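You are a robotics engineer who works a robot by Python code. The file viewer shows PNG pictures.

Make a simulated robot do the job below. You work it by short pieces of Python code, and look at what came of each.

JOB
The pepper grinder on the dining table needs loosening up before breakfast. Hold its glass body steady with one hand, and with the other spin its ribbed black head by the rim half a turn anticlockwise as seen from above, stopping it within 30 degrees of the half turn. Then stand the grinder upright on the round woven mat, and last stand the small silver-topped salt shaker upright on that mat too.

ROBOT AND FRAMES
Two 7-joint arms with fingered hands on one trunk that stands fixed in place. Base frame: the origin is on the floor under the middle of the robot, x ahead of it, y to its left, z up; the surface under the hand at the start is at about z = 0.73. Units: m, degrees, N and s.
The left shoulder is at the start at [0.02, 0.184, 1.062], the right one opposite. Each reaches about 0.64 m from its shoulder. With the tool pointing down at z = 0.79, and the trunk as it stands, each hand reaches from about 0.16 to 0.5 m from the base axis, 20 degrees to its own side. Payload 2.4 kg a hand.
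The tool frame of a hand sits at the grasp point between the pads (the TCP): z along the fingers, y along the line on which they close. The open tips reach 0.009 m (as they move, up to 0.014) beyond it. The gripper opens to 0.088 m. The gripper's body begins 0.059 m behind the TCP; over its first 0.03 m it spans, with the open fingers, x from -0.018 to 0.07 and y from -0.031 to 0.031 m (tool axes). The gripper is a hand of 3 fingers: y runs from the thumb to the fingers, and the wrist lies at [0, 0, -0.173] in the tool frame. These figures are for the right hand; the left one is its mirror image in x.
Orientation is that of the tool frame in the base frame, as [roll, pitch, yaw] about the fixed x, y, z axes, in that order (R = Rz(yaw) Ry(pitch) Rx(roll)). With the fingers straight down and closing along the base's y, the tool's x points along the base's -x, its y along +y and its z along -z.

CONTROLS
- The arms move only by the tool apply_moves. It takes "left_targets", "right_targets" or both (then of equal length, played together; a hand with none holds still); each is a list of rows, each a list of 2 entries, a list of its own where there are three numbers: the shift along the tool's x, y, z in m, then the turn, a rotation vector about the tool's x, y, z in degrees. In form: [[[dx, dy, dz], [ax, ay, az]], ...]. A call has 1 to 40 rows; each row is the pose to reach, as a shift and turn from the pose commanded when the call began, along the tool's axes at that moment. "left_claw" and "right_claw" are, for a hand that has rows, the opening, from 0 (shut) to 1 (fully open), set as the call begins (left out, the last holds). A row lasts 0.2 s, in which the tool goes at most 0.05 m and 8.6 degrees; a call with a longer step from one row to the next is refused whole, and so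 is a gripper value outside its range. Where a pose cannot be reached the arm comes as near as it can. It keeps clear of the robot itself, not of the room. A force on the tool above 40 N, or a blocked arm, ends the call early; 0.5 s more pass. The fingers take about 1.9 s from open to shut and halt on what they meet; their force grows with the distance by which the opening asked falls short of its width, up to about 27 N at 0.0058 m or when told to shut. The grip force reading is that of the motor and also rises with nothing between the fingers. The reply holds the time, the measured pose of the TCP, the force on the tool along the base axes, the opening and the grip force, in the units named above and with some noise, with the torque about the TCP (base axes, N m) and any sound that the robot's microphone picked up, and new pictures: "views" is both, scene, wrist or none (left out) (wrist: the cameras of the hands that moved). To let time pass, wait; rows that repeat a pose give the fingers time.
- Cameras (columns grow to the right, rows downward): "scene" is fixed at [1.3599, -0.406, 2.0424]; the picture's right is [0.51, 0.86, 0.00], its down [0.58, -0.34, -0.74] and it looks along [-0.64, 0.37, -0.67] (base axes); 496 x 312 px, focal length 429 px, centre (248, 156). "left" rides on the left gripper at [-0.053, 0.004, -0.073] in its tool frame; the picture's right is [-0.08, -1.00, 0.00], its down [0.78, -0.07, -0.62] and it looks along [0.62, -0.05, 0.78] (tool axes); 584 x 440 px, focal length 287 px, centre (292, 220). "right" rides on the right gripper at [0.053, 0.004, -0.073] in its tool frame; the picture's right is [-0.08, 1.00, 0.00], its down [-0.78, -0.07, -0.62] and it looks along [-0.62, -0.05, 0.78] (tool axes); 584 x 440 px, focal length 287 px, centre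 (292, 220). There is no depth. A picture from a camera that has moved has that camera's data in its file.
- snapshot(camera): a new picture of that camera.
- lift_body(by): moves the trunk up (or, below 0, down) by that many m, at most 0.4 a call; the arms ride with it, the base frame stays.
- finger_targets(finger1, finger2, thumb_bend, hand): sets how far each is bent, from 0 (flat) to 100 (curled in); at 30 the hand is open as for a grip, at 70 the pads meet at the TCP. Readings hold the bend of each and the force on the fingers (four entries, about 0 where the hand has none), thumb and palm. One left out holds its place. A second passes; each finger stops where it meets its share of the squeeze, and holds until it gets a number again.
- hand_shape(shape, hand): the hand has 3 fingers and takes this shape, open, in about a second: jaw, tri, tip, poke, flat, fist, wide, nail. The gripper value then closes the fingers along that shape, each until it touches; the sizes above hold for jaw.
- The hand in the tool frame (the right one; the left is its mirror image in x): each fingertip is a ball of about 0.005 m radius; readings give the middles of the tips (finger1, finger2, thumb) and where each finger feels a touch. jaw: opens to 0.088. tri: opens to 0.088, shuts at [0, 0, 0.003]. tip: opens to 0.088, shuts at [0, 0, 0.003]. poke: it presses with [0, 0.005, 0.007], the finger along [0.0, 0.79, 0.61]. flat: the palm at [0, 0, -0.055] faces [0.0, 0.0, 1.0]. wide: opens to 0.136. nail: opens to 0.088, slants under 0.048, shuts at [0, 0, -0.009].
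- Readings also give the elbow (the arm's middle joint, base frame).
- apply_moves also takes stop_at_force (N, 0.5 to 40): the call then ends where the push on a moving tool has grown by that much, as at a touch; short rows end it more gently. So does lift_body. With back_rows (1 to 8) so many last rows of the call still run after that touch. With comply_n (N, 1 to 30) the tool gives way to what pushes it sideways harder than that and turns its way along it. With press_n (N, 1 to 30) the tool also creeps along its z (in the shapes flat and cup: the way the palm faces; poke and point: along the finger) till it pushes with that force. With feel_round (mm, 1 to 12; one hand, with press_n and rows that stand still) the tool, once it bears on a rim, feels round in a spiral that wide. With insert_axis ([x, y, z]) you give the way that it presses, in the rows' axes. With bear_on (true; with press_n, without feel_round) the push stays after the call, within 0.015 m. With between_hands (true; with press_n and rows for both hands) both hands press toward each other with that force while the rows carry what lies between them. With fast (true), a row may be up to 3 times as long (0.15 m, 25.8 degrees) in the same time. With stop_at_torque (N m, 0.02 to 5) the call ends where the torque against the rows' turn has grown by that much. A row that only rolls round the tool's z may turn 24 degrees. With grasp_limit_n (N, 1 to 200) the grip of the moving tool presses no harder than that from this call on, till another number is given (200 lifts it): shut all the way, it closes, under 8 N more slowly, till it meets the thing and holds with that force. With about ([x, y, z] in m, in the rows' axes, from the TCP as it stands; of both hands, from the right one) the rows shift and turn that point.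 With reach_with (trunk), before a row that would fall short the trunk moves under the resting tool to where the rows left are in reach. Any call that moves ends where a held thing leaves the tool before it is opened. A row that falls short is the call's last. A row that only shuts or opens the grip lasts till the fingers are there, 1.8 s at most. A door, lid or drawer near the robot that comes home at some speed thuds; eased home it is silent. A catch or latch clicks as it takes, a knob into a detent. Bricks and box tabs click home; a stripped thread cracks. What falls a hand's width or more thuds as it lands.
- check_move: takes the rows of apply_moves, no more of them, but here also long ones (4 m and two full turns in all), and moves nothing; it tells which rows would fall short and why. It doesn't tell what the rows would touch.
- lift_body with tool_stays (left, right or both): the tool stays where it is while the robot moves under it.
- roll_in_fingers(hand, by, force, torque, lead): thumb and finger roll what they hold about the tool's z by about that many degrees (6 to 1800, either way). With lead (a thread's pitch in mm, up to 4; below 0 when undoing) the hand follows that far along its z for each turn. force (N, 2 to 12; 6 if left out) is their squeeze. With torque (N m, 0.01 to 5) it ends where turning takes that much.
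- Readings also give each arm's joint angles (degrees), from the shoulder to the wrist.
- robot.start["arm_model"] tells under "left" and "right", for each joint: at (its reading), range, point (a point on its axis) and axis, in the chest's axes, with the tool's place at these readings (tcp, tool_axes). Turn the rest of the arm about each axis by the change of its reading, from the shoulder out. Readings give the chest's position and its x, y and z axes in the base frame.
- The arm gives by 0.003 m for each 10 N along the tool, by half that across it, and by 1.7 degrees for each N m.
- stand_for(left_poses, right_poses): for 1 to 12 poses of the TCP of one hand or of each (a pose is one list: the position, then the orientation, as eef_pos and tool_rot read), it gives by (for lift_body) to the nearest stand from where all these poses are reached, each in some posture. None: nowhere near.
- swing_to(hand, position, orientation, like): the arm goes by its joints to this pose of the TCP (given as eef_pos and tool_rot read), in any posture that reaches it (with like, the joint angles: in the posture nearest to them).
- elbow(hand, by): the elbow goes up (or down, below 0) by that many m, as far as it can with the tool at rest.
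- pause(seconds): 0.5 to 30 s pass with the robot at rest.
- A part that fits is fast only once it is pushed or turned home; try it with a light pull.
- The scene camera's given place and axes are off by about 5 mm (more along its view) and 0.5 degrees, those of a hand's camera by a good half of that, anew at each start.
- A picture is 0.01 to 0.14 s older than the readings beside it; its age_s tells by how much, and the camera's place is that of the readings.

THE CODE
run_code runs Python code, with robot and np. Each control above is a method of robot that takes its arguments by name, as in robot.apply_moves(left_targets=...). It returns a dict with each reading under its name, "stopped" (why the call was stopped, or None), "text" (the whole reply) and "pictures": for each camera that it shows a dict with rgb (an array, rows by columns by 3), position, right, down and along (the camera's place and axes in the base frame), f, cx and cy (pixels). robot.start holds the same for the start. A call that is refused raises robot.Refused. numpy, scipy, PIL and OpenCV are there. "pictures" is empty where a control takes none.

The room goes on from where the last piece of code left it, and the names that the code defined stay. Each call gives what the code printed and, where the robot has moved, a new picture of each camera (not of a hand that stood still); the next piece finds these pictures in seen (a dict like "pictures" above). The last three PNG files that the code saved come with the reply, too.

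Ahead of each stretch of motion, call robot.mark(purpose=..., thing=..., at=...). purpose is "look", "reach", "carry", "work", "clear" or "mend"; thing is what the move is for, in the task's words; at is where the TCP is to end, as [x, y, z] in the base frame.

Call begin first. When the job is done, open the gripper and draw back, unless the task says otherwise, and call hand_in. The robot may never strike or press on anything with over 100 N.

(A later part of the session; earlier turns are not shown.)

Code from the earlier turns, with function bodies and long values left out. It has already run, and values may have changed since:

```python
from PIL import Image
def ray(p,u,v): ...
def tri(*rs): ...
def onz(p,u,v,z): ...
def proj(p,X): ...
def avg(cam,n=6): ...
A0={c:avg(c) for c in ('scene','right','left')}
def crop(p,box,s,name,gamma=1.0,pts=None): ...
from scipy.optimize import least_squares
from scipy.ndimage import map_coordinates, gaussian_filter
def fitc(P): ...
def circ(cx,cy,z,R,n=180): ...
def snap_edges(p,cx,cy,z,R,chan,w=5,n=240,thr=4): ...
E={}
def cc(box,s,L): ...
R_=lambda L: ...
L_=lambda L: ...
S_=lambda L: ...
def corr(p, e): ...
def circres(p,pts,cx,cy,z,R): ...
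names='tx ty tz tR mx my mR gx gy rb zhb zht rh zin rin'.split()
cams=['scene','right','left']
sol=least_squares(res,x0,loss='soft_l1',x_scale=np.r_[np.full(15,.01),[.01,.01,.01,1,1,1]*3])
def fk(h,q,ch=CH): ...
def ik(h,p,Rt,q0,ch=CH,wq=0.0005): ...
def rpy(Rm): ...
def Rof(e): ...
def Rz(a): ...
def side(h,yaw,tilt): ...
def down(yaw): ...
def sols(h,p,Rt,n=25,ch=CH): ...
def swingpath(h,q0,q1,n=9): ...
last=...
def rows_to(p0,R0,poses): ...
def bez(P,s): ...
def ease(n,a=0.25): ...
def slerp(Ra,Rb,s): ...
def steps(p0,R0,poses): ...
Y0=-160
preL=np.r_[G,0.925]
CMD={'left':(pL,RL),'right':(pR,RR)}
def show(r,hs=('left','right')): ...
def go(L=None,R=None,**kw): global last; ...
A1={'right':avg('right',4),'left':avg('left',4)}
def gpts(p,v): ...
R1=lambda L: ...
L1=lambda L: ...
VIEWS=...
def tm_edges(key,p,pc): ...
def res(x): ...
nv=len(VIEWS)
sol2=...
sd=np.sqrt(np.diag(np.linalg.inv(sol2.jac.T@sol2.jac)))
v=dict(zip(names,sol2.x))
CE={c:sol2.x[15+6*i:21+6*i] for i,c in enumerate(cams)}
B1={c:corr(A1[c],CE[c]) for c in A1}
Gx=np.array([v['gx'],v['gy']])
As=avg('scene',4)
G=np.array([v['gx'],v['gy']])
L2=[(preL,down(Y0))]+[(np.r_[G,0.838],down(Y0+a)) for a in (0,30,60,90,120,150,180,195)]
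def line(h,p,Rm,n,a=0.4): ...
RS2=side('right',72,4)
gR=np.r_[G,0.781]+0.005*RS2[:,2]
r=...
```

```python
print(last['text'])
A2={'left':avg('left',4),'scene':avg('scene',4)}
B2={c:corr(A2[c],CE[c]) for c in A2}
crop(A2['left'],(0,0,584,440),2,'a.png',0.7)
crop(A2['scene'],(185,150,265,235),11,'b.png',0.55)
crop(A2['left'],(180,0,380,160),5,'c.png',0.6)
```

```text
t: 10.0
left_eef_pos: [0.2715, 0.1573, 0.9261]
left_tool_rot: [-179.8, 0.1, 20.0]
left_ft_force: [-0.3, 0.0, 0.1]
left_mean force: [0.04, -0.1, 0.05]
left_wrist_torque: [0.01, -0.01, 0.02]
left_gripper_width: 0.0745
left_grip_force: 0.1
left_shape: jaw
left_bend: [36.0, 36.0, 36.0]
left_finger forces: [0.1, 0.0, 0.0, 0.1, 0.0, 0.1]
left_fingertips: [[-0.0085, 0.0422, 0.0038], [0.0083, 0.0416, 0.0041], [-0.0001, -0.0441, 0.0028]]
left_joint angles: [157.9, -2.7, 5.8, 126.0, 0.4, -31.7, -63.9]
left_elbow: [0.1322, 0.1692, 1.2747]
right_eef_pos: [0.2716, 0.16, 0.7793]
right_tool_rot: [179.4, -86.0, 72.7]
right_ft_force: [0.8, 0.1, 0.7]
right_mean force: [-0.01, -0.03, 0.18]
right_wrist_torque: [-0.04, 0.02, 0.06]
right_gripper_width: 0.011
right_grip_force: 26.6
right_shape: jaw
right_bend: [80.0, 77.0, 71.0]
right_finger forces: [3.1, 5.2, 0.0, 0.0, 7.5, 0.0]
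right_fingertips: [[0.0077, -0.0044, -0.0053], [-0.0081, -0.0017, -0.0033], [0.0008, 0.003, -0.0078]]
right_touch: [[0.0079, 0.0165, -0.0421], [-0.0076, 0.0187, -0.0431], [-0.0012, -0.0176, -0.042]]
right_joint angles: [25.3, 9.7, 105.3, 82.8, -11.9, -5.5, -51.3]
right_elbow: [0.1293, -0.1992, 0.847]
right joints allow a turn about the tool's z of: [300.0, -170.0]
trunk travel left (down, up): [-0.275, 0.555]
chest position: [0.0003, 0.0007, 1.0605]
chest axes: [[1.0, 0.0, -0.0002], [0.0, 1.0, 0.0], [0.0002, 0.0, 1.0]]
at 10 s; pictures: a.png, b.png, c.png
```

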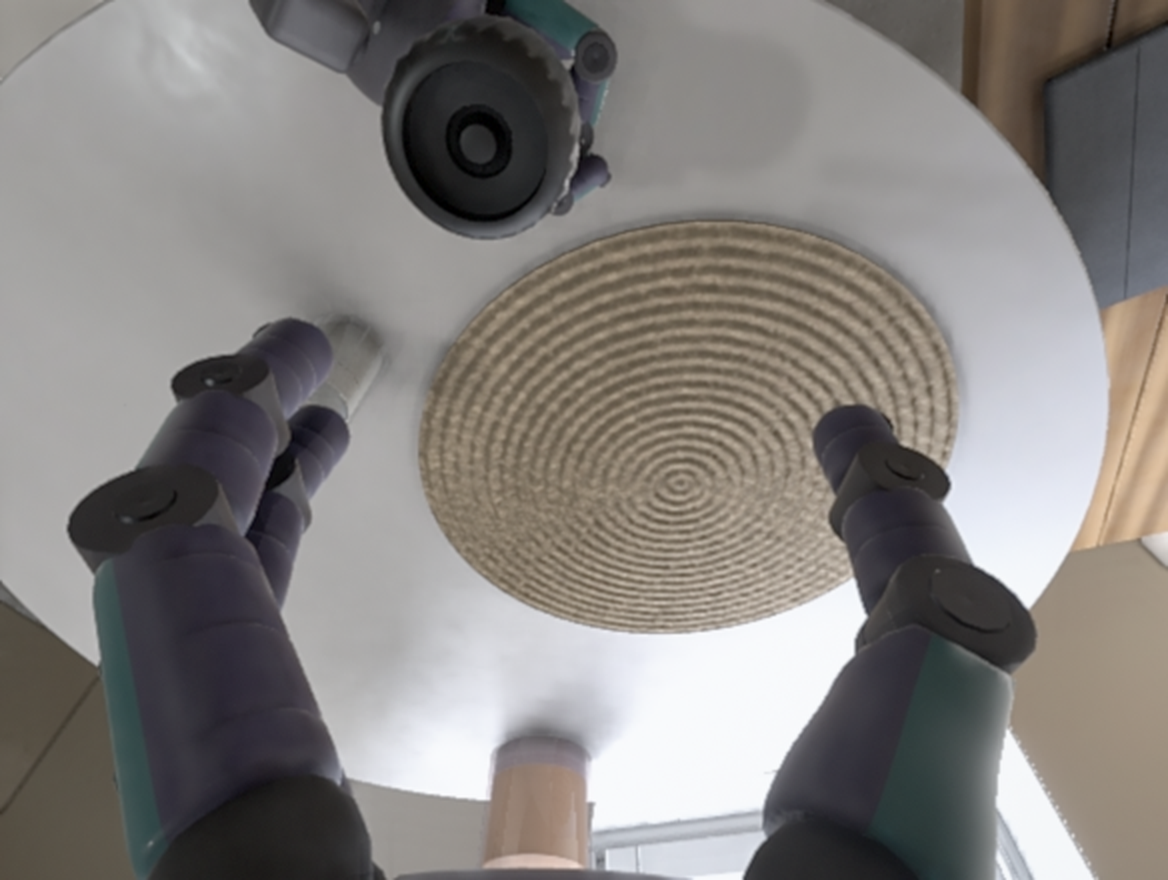

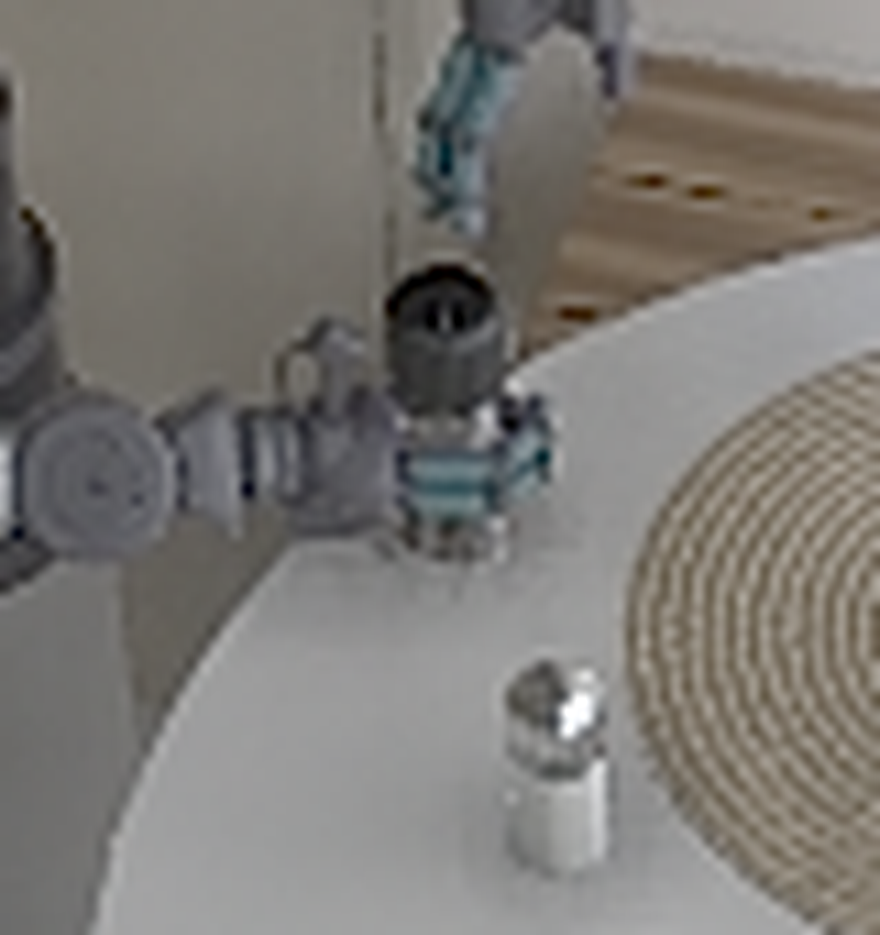

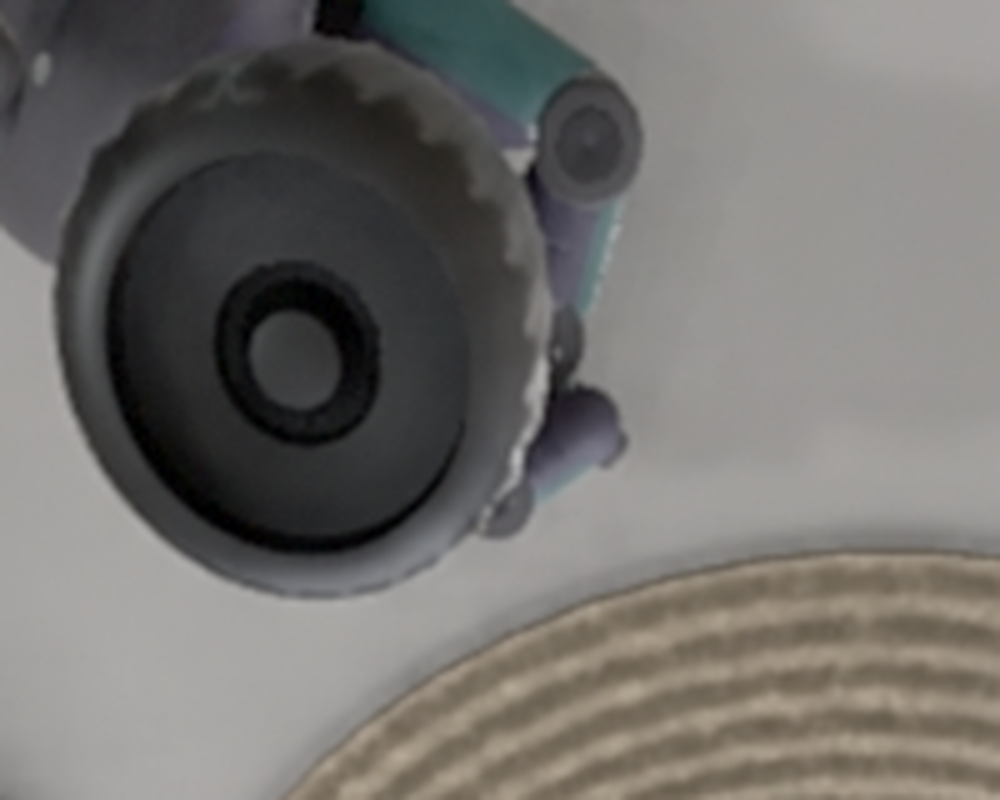

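```python
C_=lambda L:cc((180,0),5,L)
pin=C_([(108,330),(125,240),(180,175),(260,152),(350,180),(420,245),(465,340),(460,440),(405,525),(320,552),(220,520),(140,430)])
pht=C_([(56,300),(75,400),(140,510),(230,578),(320,598),(410,580),(475,530)])
pB=B2['left']
s=least_squares(lambda x:np.r_[circres(pB,pin,x[0],x[1],x[2],v['rin']),circres(pB,pht,x[0],x[1],x[2]-0.004,v['rh'])],[0.26,0.125,0.855],x_scale=0.01)
print(s.x,s.fun.round(1))
pr=np.array(last['right_eef_pos']);Rr=Rof(last['right_tool_rot'])
print('head top in right tool frame',Rr.T@(s.x-pr))
s2=least_squares(lambda x:np.r_[circres(pB,pin,x[0],x[1],v['zin'],v['rin']),circres(pB,pht,x[0],x[1],v['zht'],v['rh'])],[0.26,0.125],x_scale=0.01)
print(s2.x,s2.fun.round(1), Rr.T@(np.r_[s2.x,v['zin']]-pr), Rr.T@(np.r_[s2.x,0.78]-pr))
for u,w in [(175,35),(137,20),(190,0)]:
    X=onz(pB,u,w,0.848);print('housing',X.round(4),np.linalg.norm(X[:2]-s.x[:2]).round(4),(Rr.T@(X-pr)).round(4))
```

```text
[0.25996346 0.12376934 0.85383098] [ 0.4  1.   1.2  0.5 -0.9 -1.4 -0.3  0.3  1.3  0.6 -0.7 -1.1 -0.5 -0.8 -0.6  0.1  0.1  0.4  0.1]
head top in right tool frame [ 0.07169505  0.00011593 -0.04315951]
[0.25965761 0.12387841] [ 0.1  0.7  0.9  0.2 -1.3 -1.7 -0.6 -0.1  1.   0.3 -0.9 -1.3 -0.7 -1.  -0.8 -0.1 -0.1  0.1 -0.3] [ 0.07288456 -0.00020776 -0.04323287] [-0.00195516 -0.00026256 -0.03799985]
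housing [0.2587 0.0932 0.848 ] 0.0306 [ 0.0638  0.0083 -0.0722]
housing [0.2601 0.0773 0.848 ] 0.0465 [ 0.0628  0.0146 -0.0868]
housing [0.2436 0.0964 0.848 ] 0.0319 [ 0.0637 -0.007  -0.0738]
at 10 s; pictures: none, as the robot has not moved
```

```python
G=s2.x.copy()
gR=np.r_[G,0.7815]-0.0025*RS2[:,2]
robot.mark(purpose='mend',thing="grip on the pepper grinder's glass body",at=[float(x) for x in gR.round(3)])
Rrows=[CMD['right']]*7+line('right',gR,RS2,4)
Lrows=line('left',np.r_[G,0.89],down(Y0),11)
r=go(Lrows,Rrows,left_claw=0.75,right_claw=0.72)
show(r)
```

```text
t 12.6 stopped None
left
   eef_pos=[0.2591, 0.1241, 0.8905]
   tool_rot=[-179.8, 0.1, 20.0]
   ft_force=[0.9, -0.1, -0.4]
   wrist_torque=[-0.03, 0.01, -0.02]
   gripper_width=0.0632
   grip_force=0.1
   finger forces=[0.0, 0.0, 0.0, 0.1, 0.0, 0.0]
   fingertips=[[-0.0077, 0.0387, 0.0033], [0.0083, 0.0369, 0.0031], [0.0, -0.0392, 0.0034]]
   joint angles=[152.1, -8.2, 11.9, 128.7, 3.8, -22.4, -59.1]
   elbow=[0.1531, 0.1456, 1.2586]
right
   eef_pos=[0.2589, 0.1225, 0.7806]
   tool_rot=[179.4, -86.0, 72.8]
   ft_force=[-0.2, -0.2, -0.2]
   wrist_torque=[0.0, 0.01, 0.02]
   gripper_width=0.0615
   grip_force=0.1
   finger forces=[0.0, 0.1, 0.0, 0.0, 0.1, 0.0]
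   fingertips=[[0.0085, 0.0355, 0.0036], [-0.008, 0.0366, 0.0035], [0.0002, -0.0378, 0.0029]]
   joint angles=[22.4, 19.1, 106.1, 92.8, -12.1, -5.3, -51.3]
   elbow=[0.1168, -0.2362, 0.8461]
at 13 s; pictures: scene, right, left
```

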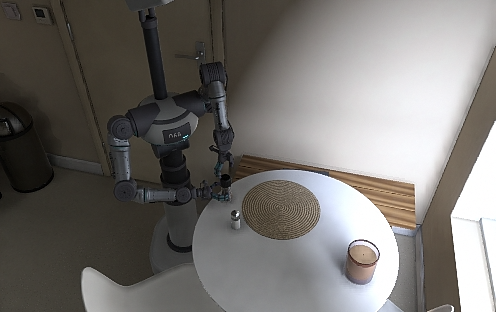

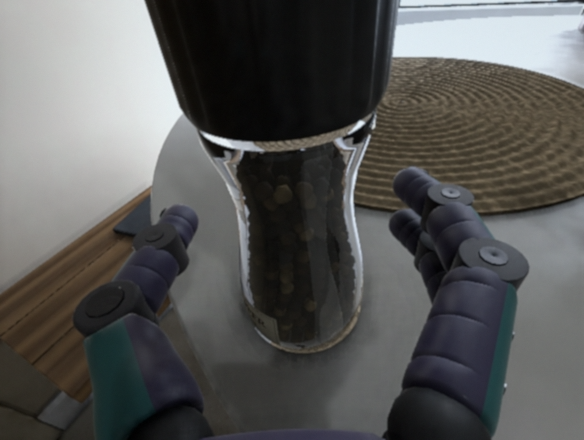

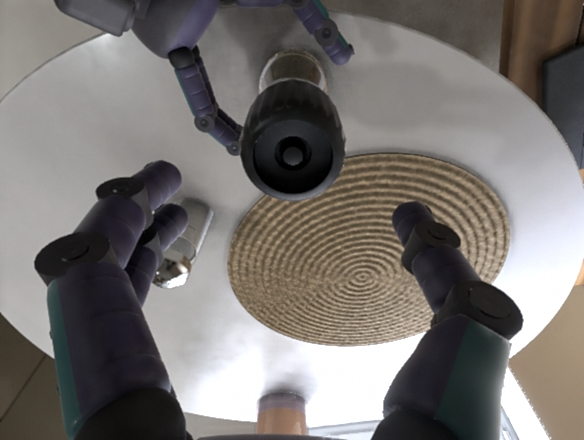

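```python
A3={'left':avg('left',4),'right':avg('right',4)}
B3={c:corr(A3[c],CE[c]) for c in A3}
v['gx'],v['gy']=G
crop(A3['left'],(225,35,365,210),6,'a.png',0.6,gpts(B3['left'],v))
crop(A3['right'],(130,0,450,370),3,'b.png',0.55,gpts(B3['right'],v))
crop(A3['left'],(135,180,235,300),8,'c.png',0.8)
for h in ('left','right'):
    p=np.array(last[h+'_eef_pos']);Rm=Rof(last[h+'_tool_rot'])
    T=np.array(last[h+'_fingertips'])@Rm.T+p
    print(h,T.round(4),proj(B3['left'],T).round(0),proj(B3['right'],T).round(0))
```

```text
left [[0.2651 0.0851 0.8871]
 [0.2795 0.0923 0.8873]
 [0.2457 0.1609 0.8872]] [[167. 174.]
 [180. 218.]
 [413. 215.]] [[ -268.  3550.]
 [ 2474. -6540.]
 [   91.  -389.]]
right [[0.294  0.1156 0.7889]
 [0.2947 0.1141 0.7724]
 [0.2238 0.1368 0.7806]] [[259. 153.]
 [258. 143.]
 [341.  56.]] [[408. 186.]
 [403. 227.]
 [183. 224.]]
at 13 s; pictures: a.png, b.png, c.png
```

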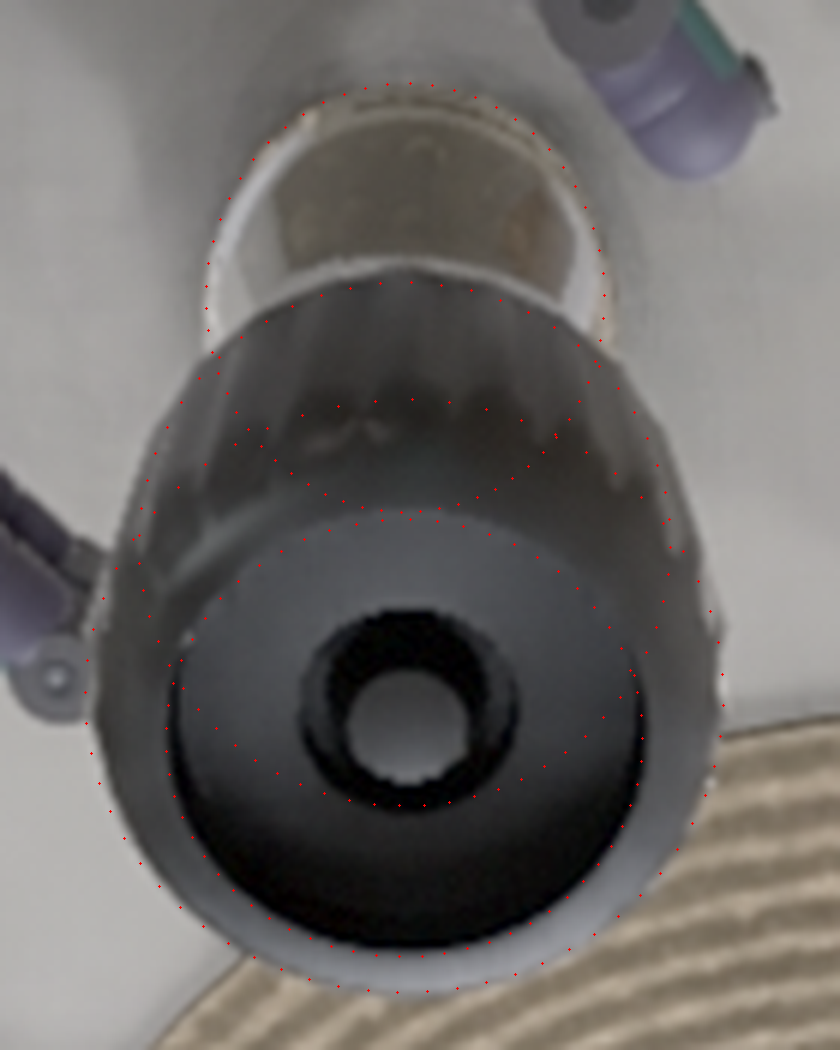

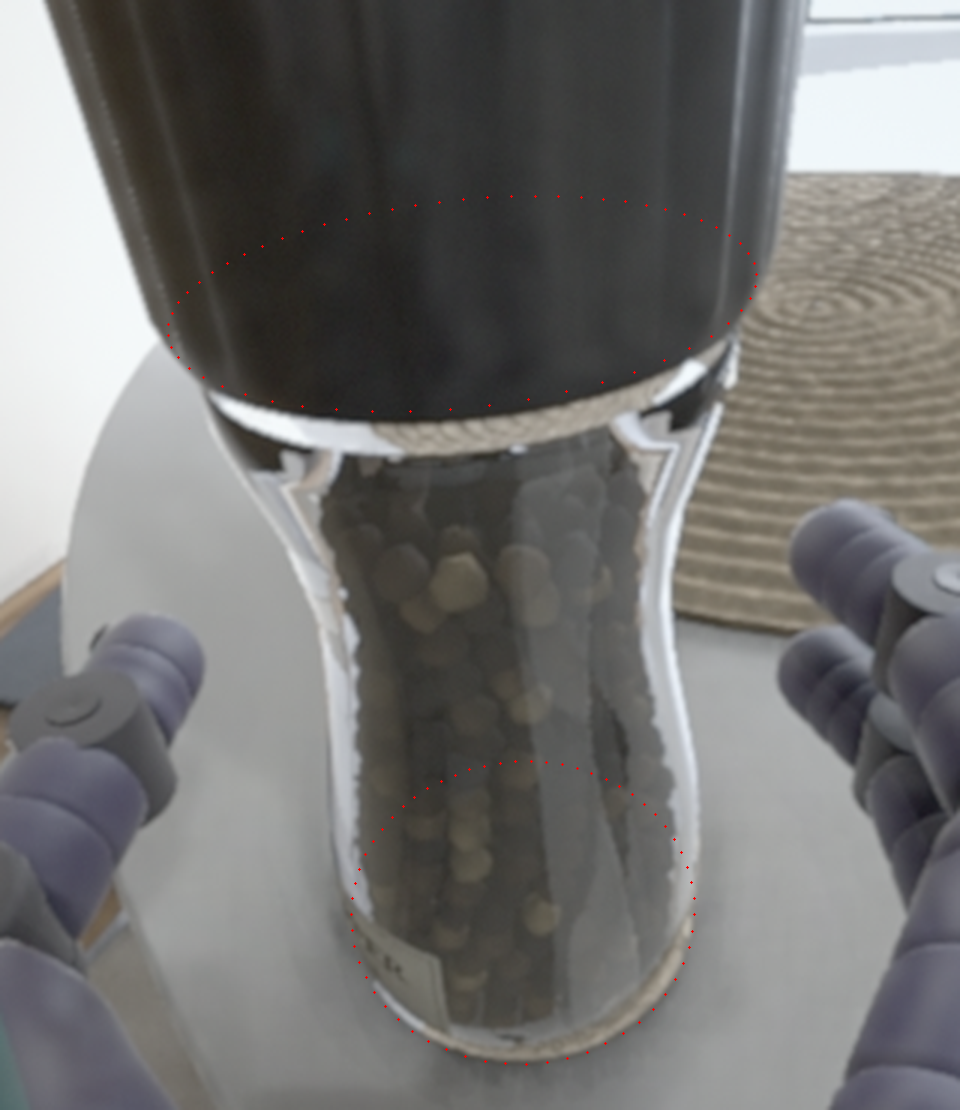

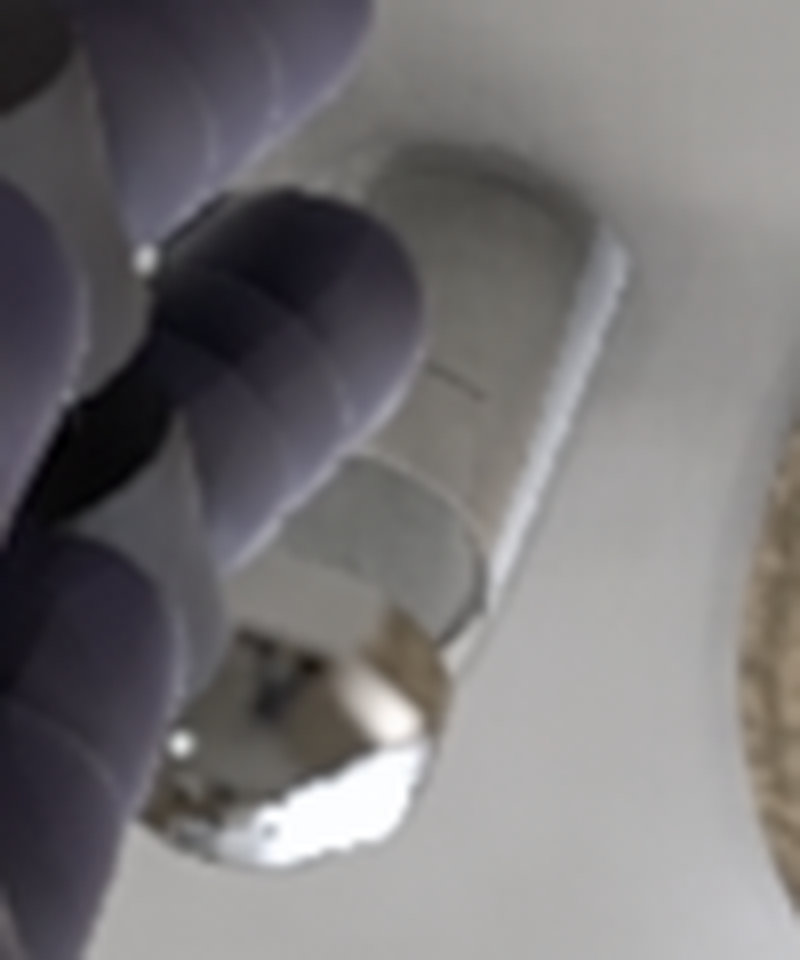

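```python
G=np.array([0.2595,0.1238])
gL=np.r_[G+[0.0004,-0.0002],0.8385]
robot.mark(purpose='reach',thing="pepper grinder's ribbed black head",at=[float(x) for x in gL.round(3)])
gR2=CMD['right'][0]-0.001*RS2[:,2]
r=go(line('left',gL,down(Y0),4),line('right',gR2,RS2,4))
if not r['stopped']:
    r=go(L=[CMD['left']],left_claw=0.0,grasp_limit_n=18)
    show(r,['left']);print(r.get('left_touch'))
```

```text
t 15.6 stopped None
left
   eef_pos=[0.2601, 0.1225, 0.8382]
   tool_rot=[-179.8, 0.1, 20.0]
   ft_force=[0.0, -0.2, 0.0]
   wrist_torque=[-0.03, -0.04, 0.04]
   gripper_width=0.0389
   grip_force=18.0
   finger forces=[4.8, 5.1, 0.0, 0.0, 9.9, 0.0]
   fingertips=[[-0.0073, 0.0234, 0.0037], [0.0077, 0.0231, 0.0032], [0.0, -0.028, 0.0029]]
   joint angles=[139.2, -10.2, 10.5, 127.0, 3.4, -11.3, -58.7]
   elbow=[0.1906, 0.1355, 1.2255]
[[-0.0062, 0.0201, 0.0038], [0.0065, 0.0198, 0.0035], [0.0003, -0.0241, 0.0035]]
at 16 s; pictures: scene, left
```

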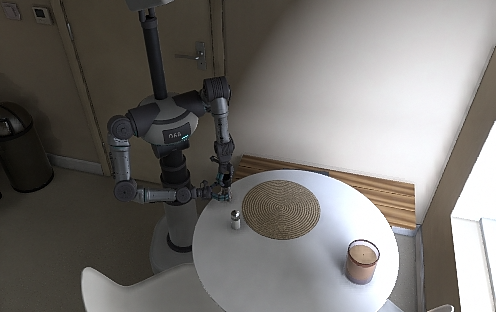

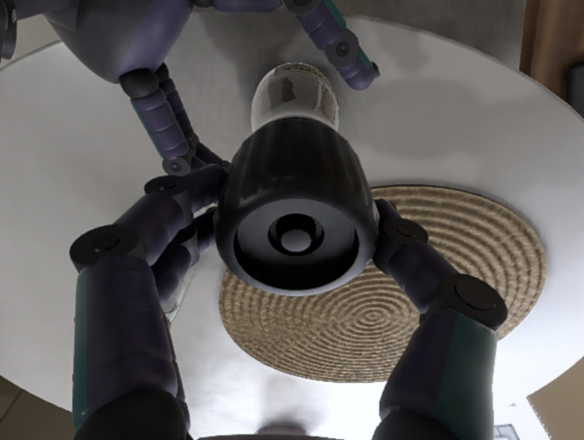

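```python
robot.mark(purpose='reach',thing="pepper grinder's glass body",at=[float(x) for x in gR2.round(3)])
r=go(R=[CMD['right']],right_claw=0.32,grasp_limit_n=18)
print(r['text'])
```

```text
t: 17.3
left_eef_pos: [0.26, 0.1225, 0.838]
left_tool_rot: [-179.9, 0.1, 20.0]
left_ft_force: [-0.3, 0.1, 0.9]
left_mean force: [-0.31, -0.05, -0.02]
left_wrist_torque: [0.0, 0.03, 0.03]
left_gripper_width: 0.038
left_grip_force: 18.0
left_shape: jaw
left_bend: [54.0, 54.0, 51.0]
left_finger forces: [8.9, 9.0, 0.0, 0.0, 17.6, 0.1]
left_fingertips: [[-0.0079, 0.023, 0.003], [0.0077, 0.0231, 0.0032], [-0.0003, -0.0267, 0.0021]]
left_touch: [[-0.0073, 0.0217, 0.0031], [0.0072, 0.0205, 0.003], [-0.0002, -0.0242, 0.0015]]
left_joint angles: [139.2, -10.2, 10.5, 127.0, 3.4, -11.2, -58.6]
left_elbow: [0.1906, 0.1355, 1.2255]
right_eef_pos: [0.2577, 0.1218, 0.7807]
right_tool_rot: [179.5, -85.8, 72.5]
right_ft_force: [0.2, 0.2, 0.2]
right_mean force: [0.19, -0.06, 0.22]
right_wrist_torque: [0.0, -0.02, -0.04]
right_gripper_width: 0.0317
right_grip_force: 14.1
right_shape: jaw
right_bend: [56.0, 55.0, 56.0]
right_finger forces: [6.6, 6.8, 0.0, 0.1, 13.0, 0.0]
right_fingertips: [[0.0086, 0.0211, 0.0039], [-0.008, 0.0223, 0.0019], [-0.0002, -0.0215, 0.0022]]
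right_touch: [[0.0069, 0.0182, 0.0019], [-0.0077, 0.0209, 0.004], [-0.0006, -0.018, 0.002]]
right_joint angles: [22.5, 19.1, 106.0, 92.9, -12.0, -5.1, -51.2]
right_elbow: [0.1168, -0.2362, 0.8461]
right joints allow a turn about the tool's z of: [300.0, -170.0]
trunk travel left (down, up): [-0.275, 0.555]
chest position: [0.0003, 0.0007, 1.0605]
chest axes: [[1.0, 0.0, -0.0002], [0.0, 1.0, 0.0], [0.0002, 0.0, 1.0]]
at 17 s; pictures: scene, right
```

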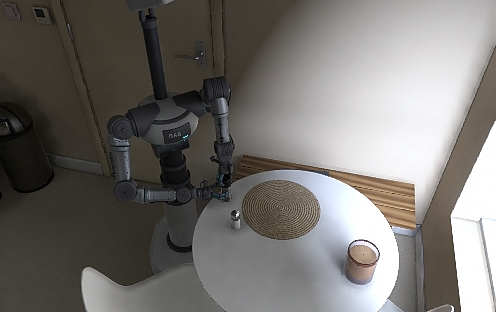

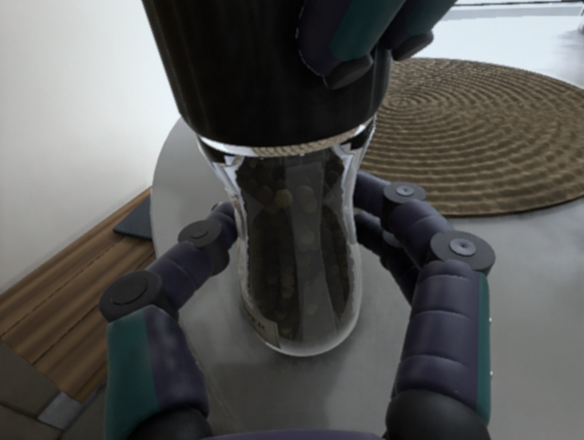

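```python
A4={'left':avg('left',4),'right':avg('right',4)}
r4=last
cL=np.array([0,-0.0013,0]);pc=CMD['left'][0]+down(Y0)@cL
def turnposes(a0,a1,n,a=0.25):
    out=[]
    for s in ease(n,a):
        Rm=down(Y0+a0+(a1-a0)*s);out.append((pc-Rm@cL,Rm))
    return out
robot.mark(purpose='work',thing="pepper grinder's ribbed black head",at=[float(x) for x in pc.round(3)])
P=turnposes(0,40,7,0.3);print(steps(*CMD['left'],P))
r=go(L=P,stop_at_torque=0.8)
print(r['text'])
A5={'left':avg('left',4),'right':avg('right',4)}
def pair(ps,box,s,name,g=0.5):
    ims=[Image.fromarray((255*(np.clip(p['rgb'],0,255)/255.)**g).astype(np.uint8)).crop(box) for p in ps]
    w,h=ims[0].size;o=Image.new('RGB',(w*s*len(ims),h*s))
    for i,im in enumerate(ims):o.paste(im.resize((w*s,h*s),Image.LANCZOS),(i*w*s,0))
    o.save(name)
pair([A4['left'],A5['left']],(195,55,400,305),3,'a.png')
pair([A4['right'],A5['right']],(170,0,410,370),3,'b.png')
```

```text
(np.float64(0.00016393123816633488), np.float64(7.229847984817373))
t: 19.5
left_eef_pos: [0.2599, 0.1241, 0.837]
left_tool_rot: [-179.8, 0.1, 60.0]
left_ft_force: [0.3, 0.1, -2.1]
left_wrist_torque: [0.01, 0.02, -0.05]
left_gripper_width: 0.0378
left_grip_force: 17.7
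left_shape: jaw
left_bend: [54.0, 54.0, 50.0]
left_finger forces: [9.0, 9.0, 0.0, 0.0, 17.9, 0.0]
left_fingertips: [[-0.0079, 0.023, 0.003], [0.0077, 0.0231, 0.0032], [-0.0003, -0.0267, 0.0021]]
left_touch: [[-0.0068, 0.0214, 0.0032], [0.0074, 0.0199, 0.0027], [-0.0001, -0.0234, 0.003]]
left_joint angles: [139.9, -13.3, 8.6, 126.8, 21.7, -12.4, -36.1]
left_elbow: [0.1897, 0.124, 1.2196]
right_eef_pos: [0.2576, 0.1216, 0.7809]
right_tool_rot: [179.7, -85.9, 72.6]
right_ft_force: [-0.4, -0.3, 2.5]
right_wrist_torque: [0.01, 0.0, 0.07]
right_gripper_width: 0.0313
right_grip_force: 15.2
right_shape: jaw
right_bend: [56.0, 55.0, 56.0]
right_finger forces: [7.9, 7.7, 0.0, 0.1, 15.4, 0.1]
right_fingertips: [[0.0086, 0.0211, 0.0039], [-0.0075, 0.0222, 0.0042], [-0.0002, -0.0215, 0.0022]]
right_touch: [[0.0076, 0.0184, 0.004], [-0.0085, 0.0185, 0.0039], [0.0002, -0.0184, 0.0016]]
right_joint angles: [22.7, 19.2, 105.9, 93.0, -12.0, -5.2, -51.2]
right_elbow: [0.1171, -0.2401, 0.8471]
left joints allow a turn about the tool's z of: [220.0, -240.0]
trunk travel left (down, up): [-0.275, 0.555]
chest position: [0.0004, 0.0007, 1.0605]
chest axes: [[1.0, 0.0, -0.0003], [0.0, 1.0, 0.0], [0.0003, 0.0, 1.0]]
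at 19 s; pictures: scene, left, a.png, b.png
```

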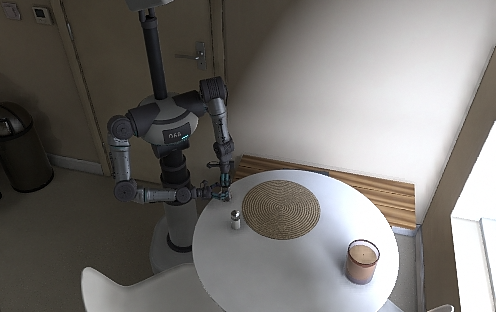

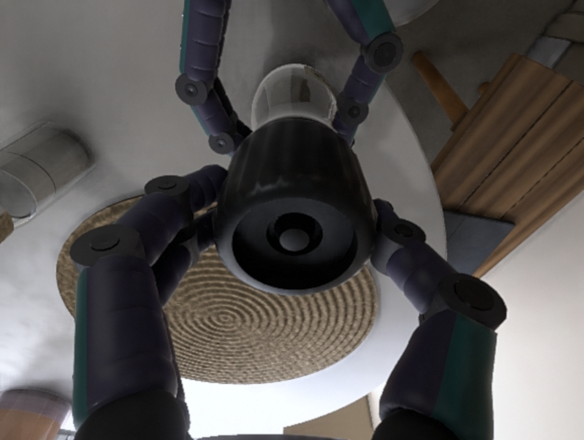

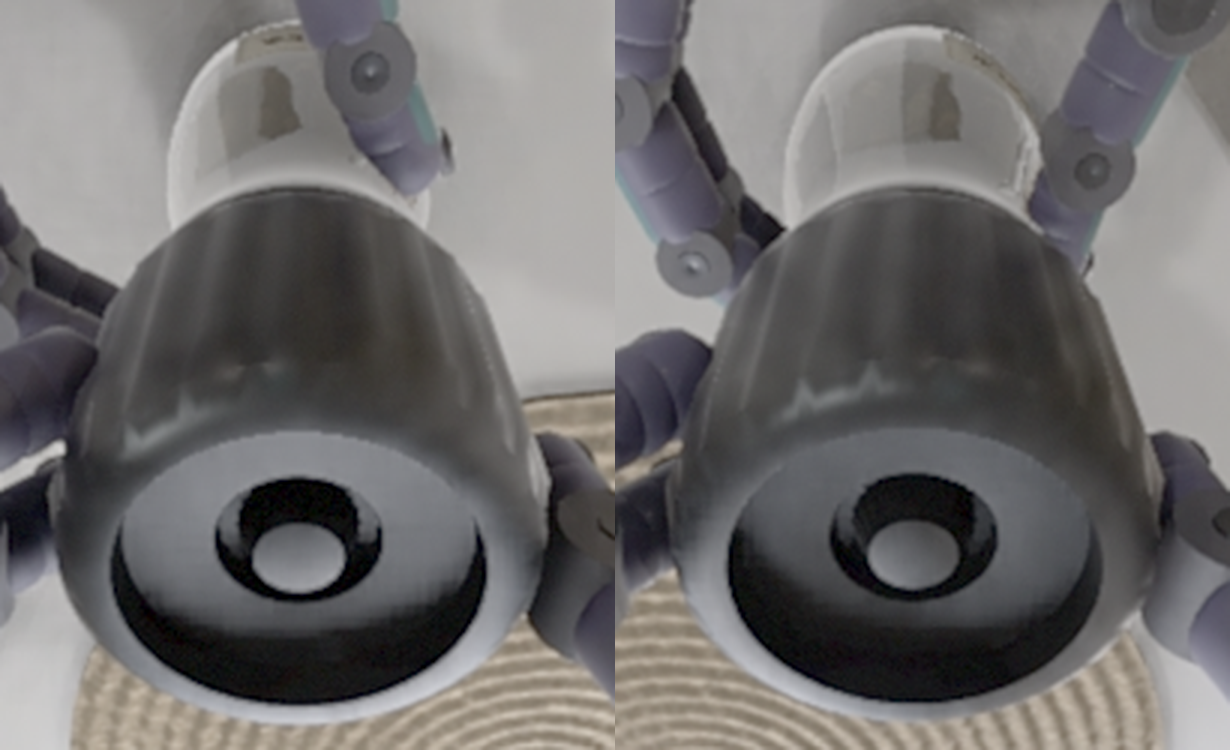

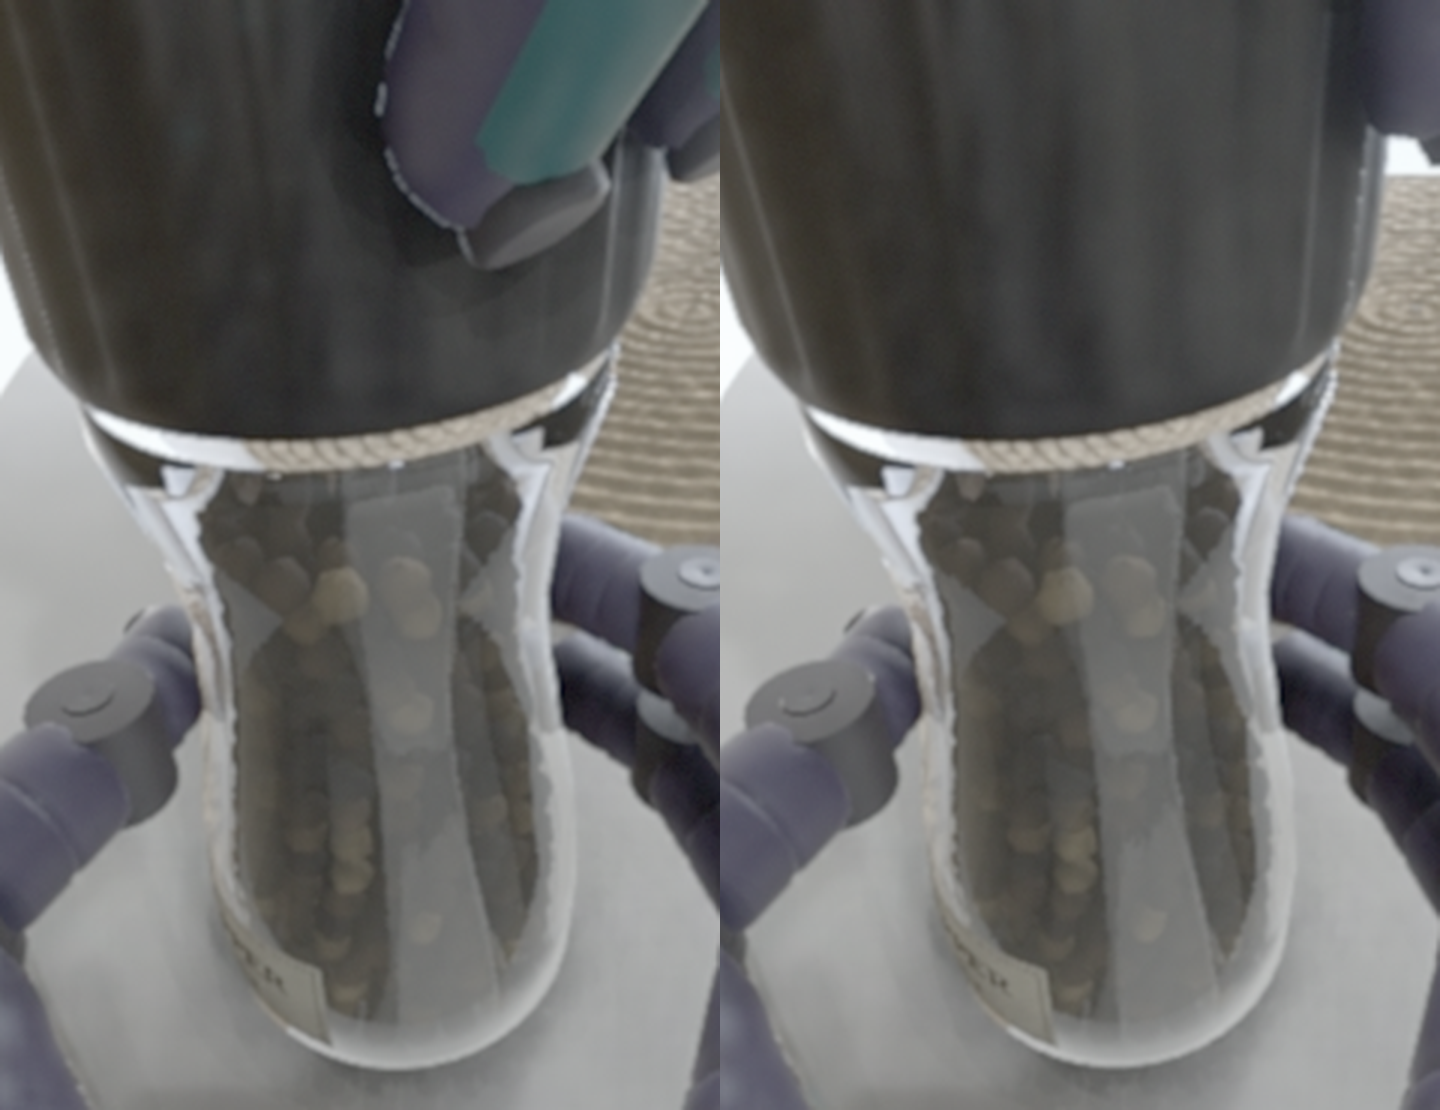

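```python
P=turnposes(40,182,20,0.18);print(steps(*CMD['left'],P))
r=go(L=P,stop_at_torque=0.6)
print(r['text'])
A6={'left':avg('left',4),'right':avg('right',4)}
pair([A5['left'],A6['left']],(195,55,400,305),3,'a.png')
pair([A4['right'],A6['right']],(170,0,410,370),3,'b.png')
```

```text
(np.float64(0.00018477016902352367), np.float64(8.150370807857037))
t: 23.8
left_eef_pos: [0.2587, 0.1251, 0.8379]
left_tool_rot: [-180.0, 0.0, -158.0]
left_ft_force: [-0.8, -1.0, -0.5]
left_wrist_torque: [0.03, 0.0, -0.06]
left_gripper_width: 0.0377
left_grip_force: 18.3
left_shape: jaw
left_bend: [54.0, 54.0, 50.0]
left_finger forces: [9.1, 9.3, 0.0, 0.0, 18.1, 0.0]
left_fingertips: [[-0.0079, 0.023, 0.003], [0.0077, 0.0231, 0.0032], [-0.0003, -0.0267, 0.0021]]
left_touch: [[-0.0068, 0.0194, 0.0036], [0.0059, 0.0205, 0.0031], [-0.0002, -0.024, 0.0015]]
left_joint angles: [140.4, -18.1, 5.5, 127.6, 45.4, -14.6, 83.6]
left_elbow: [0.1867, 0.1062, 1.22]
right_eef_pos: [0.2579, 0.1207, 0.7814]
right_tool_rot: [-179.7, -85.9, 72.0]
right_ft_force: [-0.4, 0.8, 1.8]
right_wrist_torque: [-0.01, -0.02, 0.05]
right_gripper_width: 0.0315
right_grip_force: 15.1
right_shape: jaw
right_bend: [56.0, 55.0, 56.0]
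right_finger forces: [7.8, 7.7, 0.0, 0.1, 15.2, 0.1]
right_fingertips: [[0.0086, 0.0211, 0.0039], [-0.0075, 0.0222, 0.0042], [-0.0002, -0.0215, 0.0022]]
right_touch: [[0.0059, 0.0186, 0.004], [-0.0081, 0.0189, 0.0043], [-0.0003, -0.0176, 0.0015]]
right_joint angles: [22.5, 19.3, 106.0, 92.8, -12.0, -5.5, -51.2]
right_elbow: [0.1163, -0.2405, 0.849]
left joints allow a turn about the tool's z of: [360.0, -100.0]
trunk travel left (down, up): [-0.275, 0.555]
chest position: [-0.0007, -0.0001, 1.0627]
chest axes: [[1.0, 0.0, -0.0002], [0.0, 1.0, 0.0001], [0.0002, -0.0001, 1.0]]
at 24 s; pictures: scene, left, a.png, b.png
```

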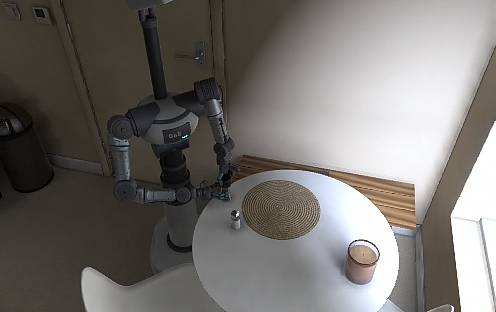

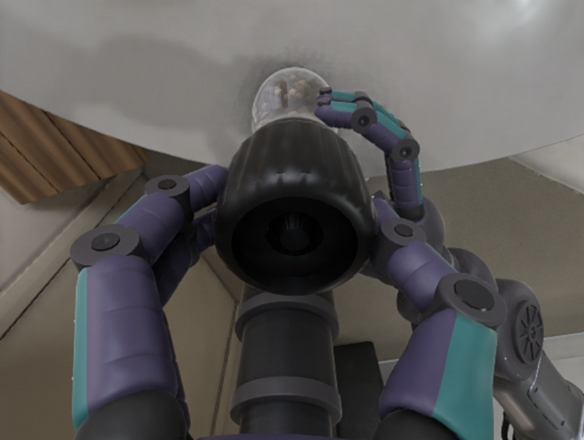

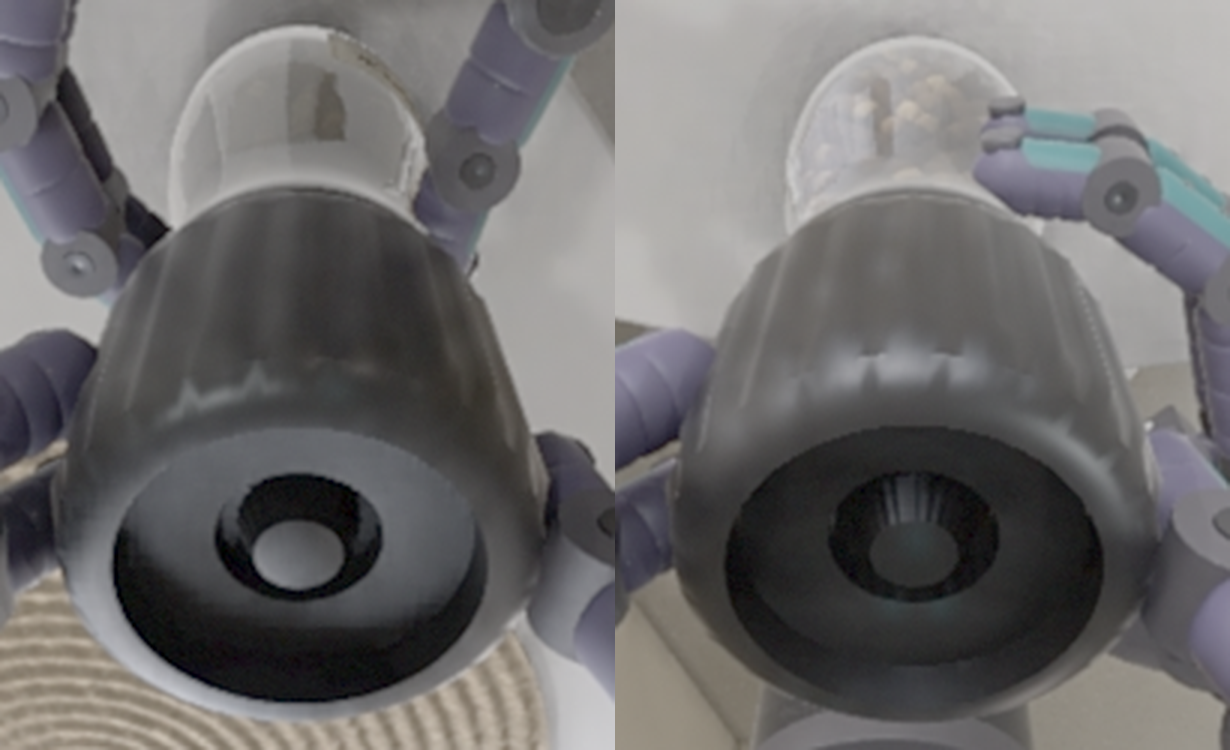

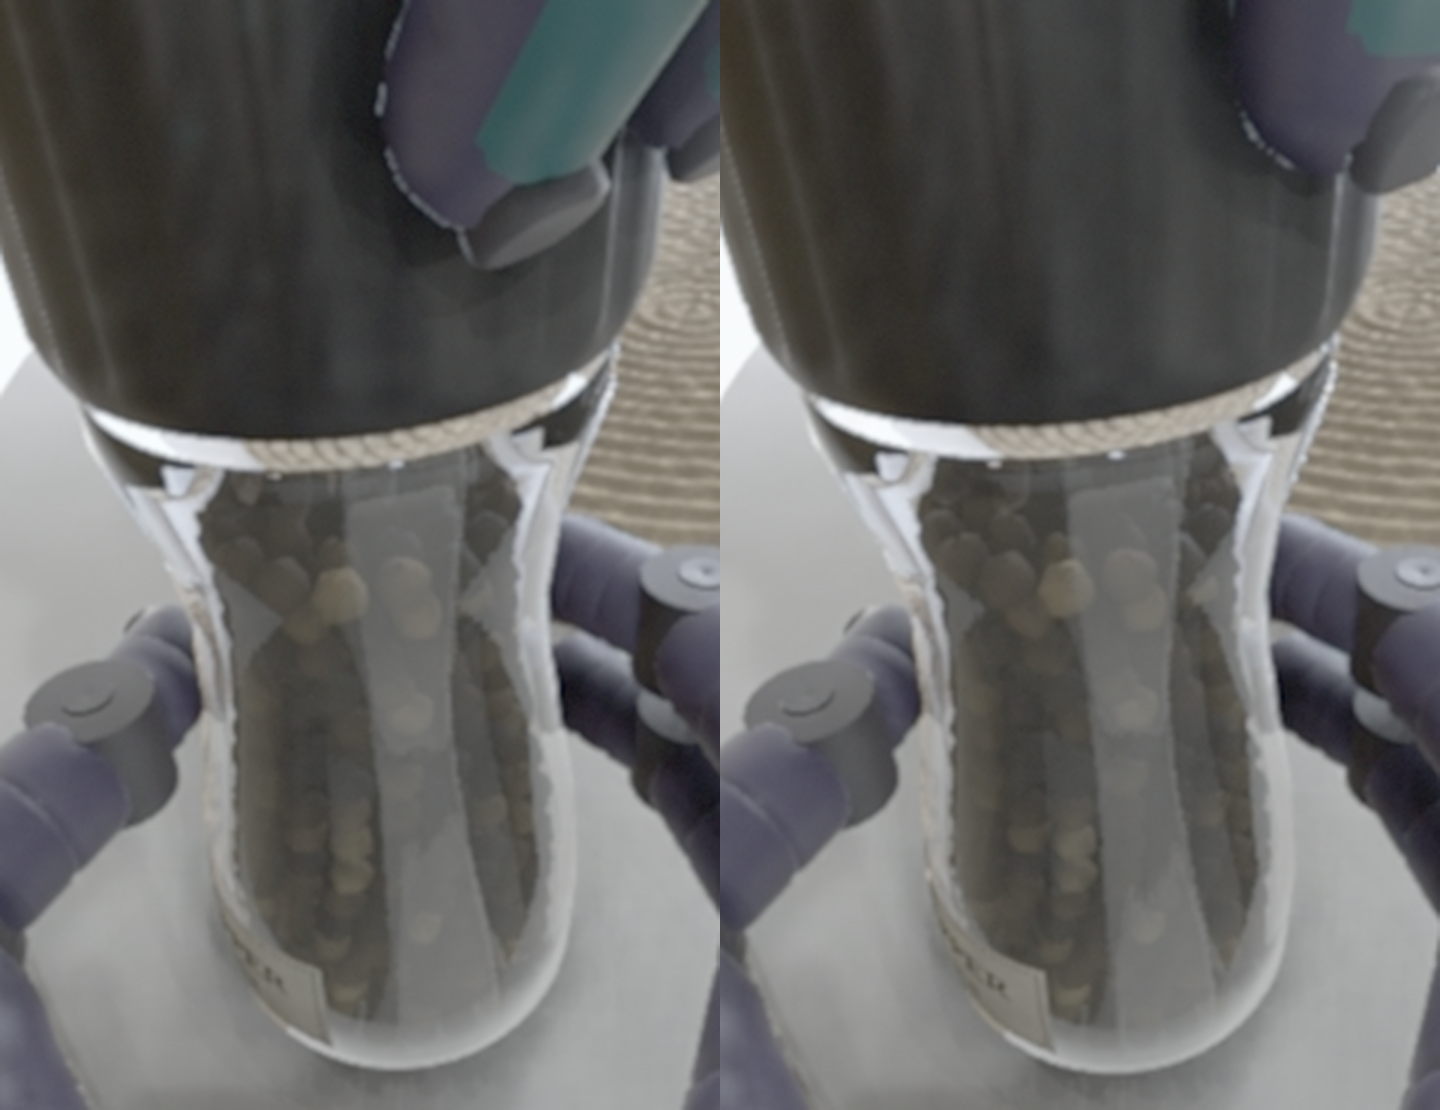

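```python
RD=down(Y0+182)
pG=np.array([0.39,0.335,0.8385+0.013])
p0=CMD['left'][0];pr0=CMD['right'][0]
n=15
Lp=[(bez([p0,p0+[0.003,0.005,0.055],pG+[-0.005,-0.008,0.05],pG],s),RD) for s in ease(n,0.35)]
prE=np.array([0.24,0.02,0.82])
Rp=[(bez([pr0,pr0-0.06*RS2[:,2],prE],s),RS2) for s in ease(8,0.4)];Rp+= [Rp[-1]]*(n-8)
print(steps(*CMD['left'],Lp),steps(*CMD['right'],Rp))
ck=robot.check_move(left_targets=rows_to(*CMD['left'],Lp),right_targets=rows_to(*CMD['right'],Rp))['text'];print(ck)
if 'every row is in reach' in ck:
    robot.mark(purpose='clear',thing="pepper grinder's glass body",at=[float(x) for x in prE])
    r=go(R=[CMD['right']],right_claw=0.8);show(r,['right'])
    robot.mark(purpose='carry',thing="pepper grinder",at=[0.39,0.335,0.842])
    r=go(Lp,Rp);print(r['text'])
```

```text
(np.float64(0.03194034753082653), np.float64(0.0)) (np.float64(0.01929781028675365), np.float64(5.595380390087943e-16))
every row is in reach
left fingertips at the last pose, as now bent (base frame): [[0.388, 0.359, 0.849], [0.373, 0.353, 0.849], [0.4, 0.309, 0.85]]
right fingertips at the last pose, as now bent (base frame): [[0.261, 0.018, 0.827], [0.261, 0.017, 0.811], [0.22, 0.029, 0.819]]
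t 25.6 stopped None
right
   eef_pos=[0.2579, 0.1206, 0.7811]
   tool_rot=[179.6, -86.0, 72.6]
   ft_force=[-0.4, -0.4, 0.3]
   wrist_torque=[0.01, 0.0, 0.04]
   gripper_width=0.0705
   grip_force=0.1
   finger forces=[0.1, 0.1, 0.1, 0.1, 0.0, 0.0]
   fingertips=[[0.0079, 0.0401, 0.0037], [-0.0078, 0.0412, 0.004], [0.0, -0.0404, 0.0031]]
   joint angles=[22.4, 19.2, 106.1, 92.8, -12.1, -5.4, -51.3]
   elbow=[0.1163, -0.2405, 0.849]
t: 28.9
left_eef_pos: [0.3899, 0.3337, 0.8513]
left_tool_rot: [-180.0, 0.0, -158.0]
left_ft_force: [-0.7, -0.1, -0.9]
left_wrist_torque: [-0.01, 0.03, -0.01]
left_gripper_width: 0.0375
left_grip_force: 18.0
left_shape: jaw
left_bend: [54.0, 55.0, 51.0]
left_finger forces: [8.8, 8.8, 0.1, 0.0, 17.2, 0.0]
left_fingertips: [[-0.0079, 0.023, 0.003], [0.0077, 0.0231, 0.0032], [-0.0003, -0.0267, 0.0021]]
left_touch: [[-0.0068, 0.0195, 0.0022], [0.0071, 0.0207, 0.0033], [0.0006, -0.0242, 0.0017]]
left_joint angles: [119.0, 10.2, -23.9, 73.5, 21.8, -48.3, 76.6]
left_elbow: [0.2359, 0.2342, 1.1536]
right_eef_pos: [0.2397, 0.0214, 0.8176]
right_tool_rot: [179.6, -86.0, 72.5]
right_ft_force: [-0.3, -0.8, -0.2]
right_wrist_torque: [0.0, 0.05, 0.0]
right_gripper_width: 0.0712
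right_grip_force: 0.1
right_shape: jaw
right_bend: [39.0, 38.0, 39.0]
right_finger forces: [0.0, 0.0, 0.1, 0.1, 0.0, 0.1]
right_fingertips: [[0.0079, 0.0401, 0.0037], [-0.0078, 0.0412, 0.004], [0.0, -0.0404, 0.0031]]
right_joint angles: [19.5, 44.9, 109.8, 116.4, -9.3, -7.2, -48.2]
right_elbow: [0.09, -0.3362, 0.8894]
left joints allow a turn about the tool's z of: [290.0, -110.0]
right joints allow a turn about the tool's z of: [300.0, -180.0]
trunk travel left (down, up): [-0.275, 0.555]
chest position: [-0.0005, 0.0001, 1.0622]
chest axes: [[1.0, 0.0, -0.0004], [0.0, 1.0, -0.0001], [0.0004, 0.0001, 1.0]]
at 29 s; pictures: scene, right, left
```

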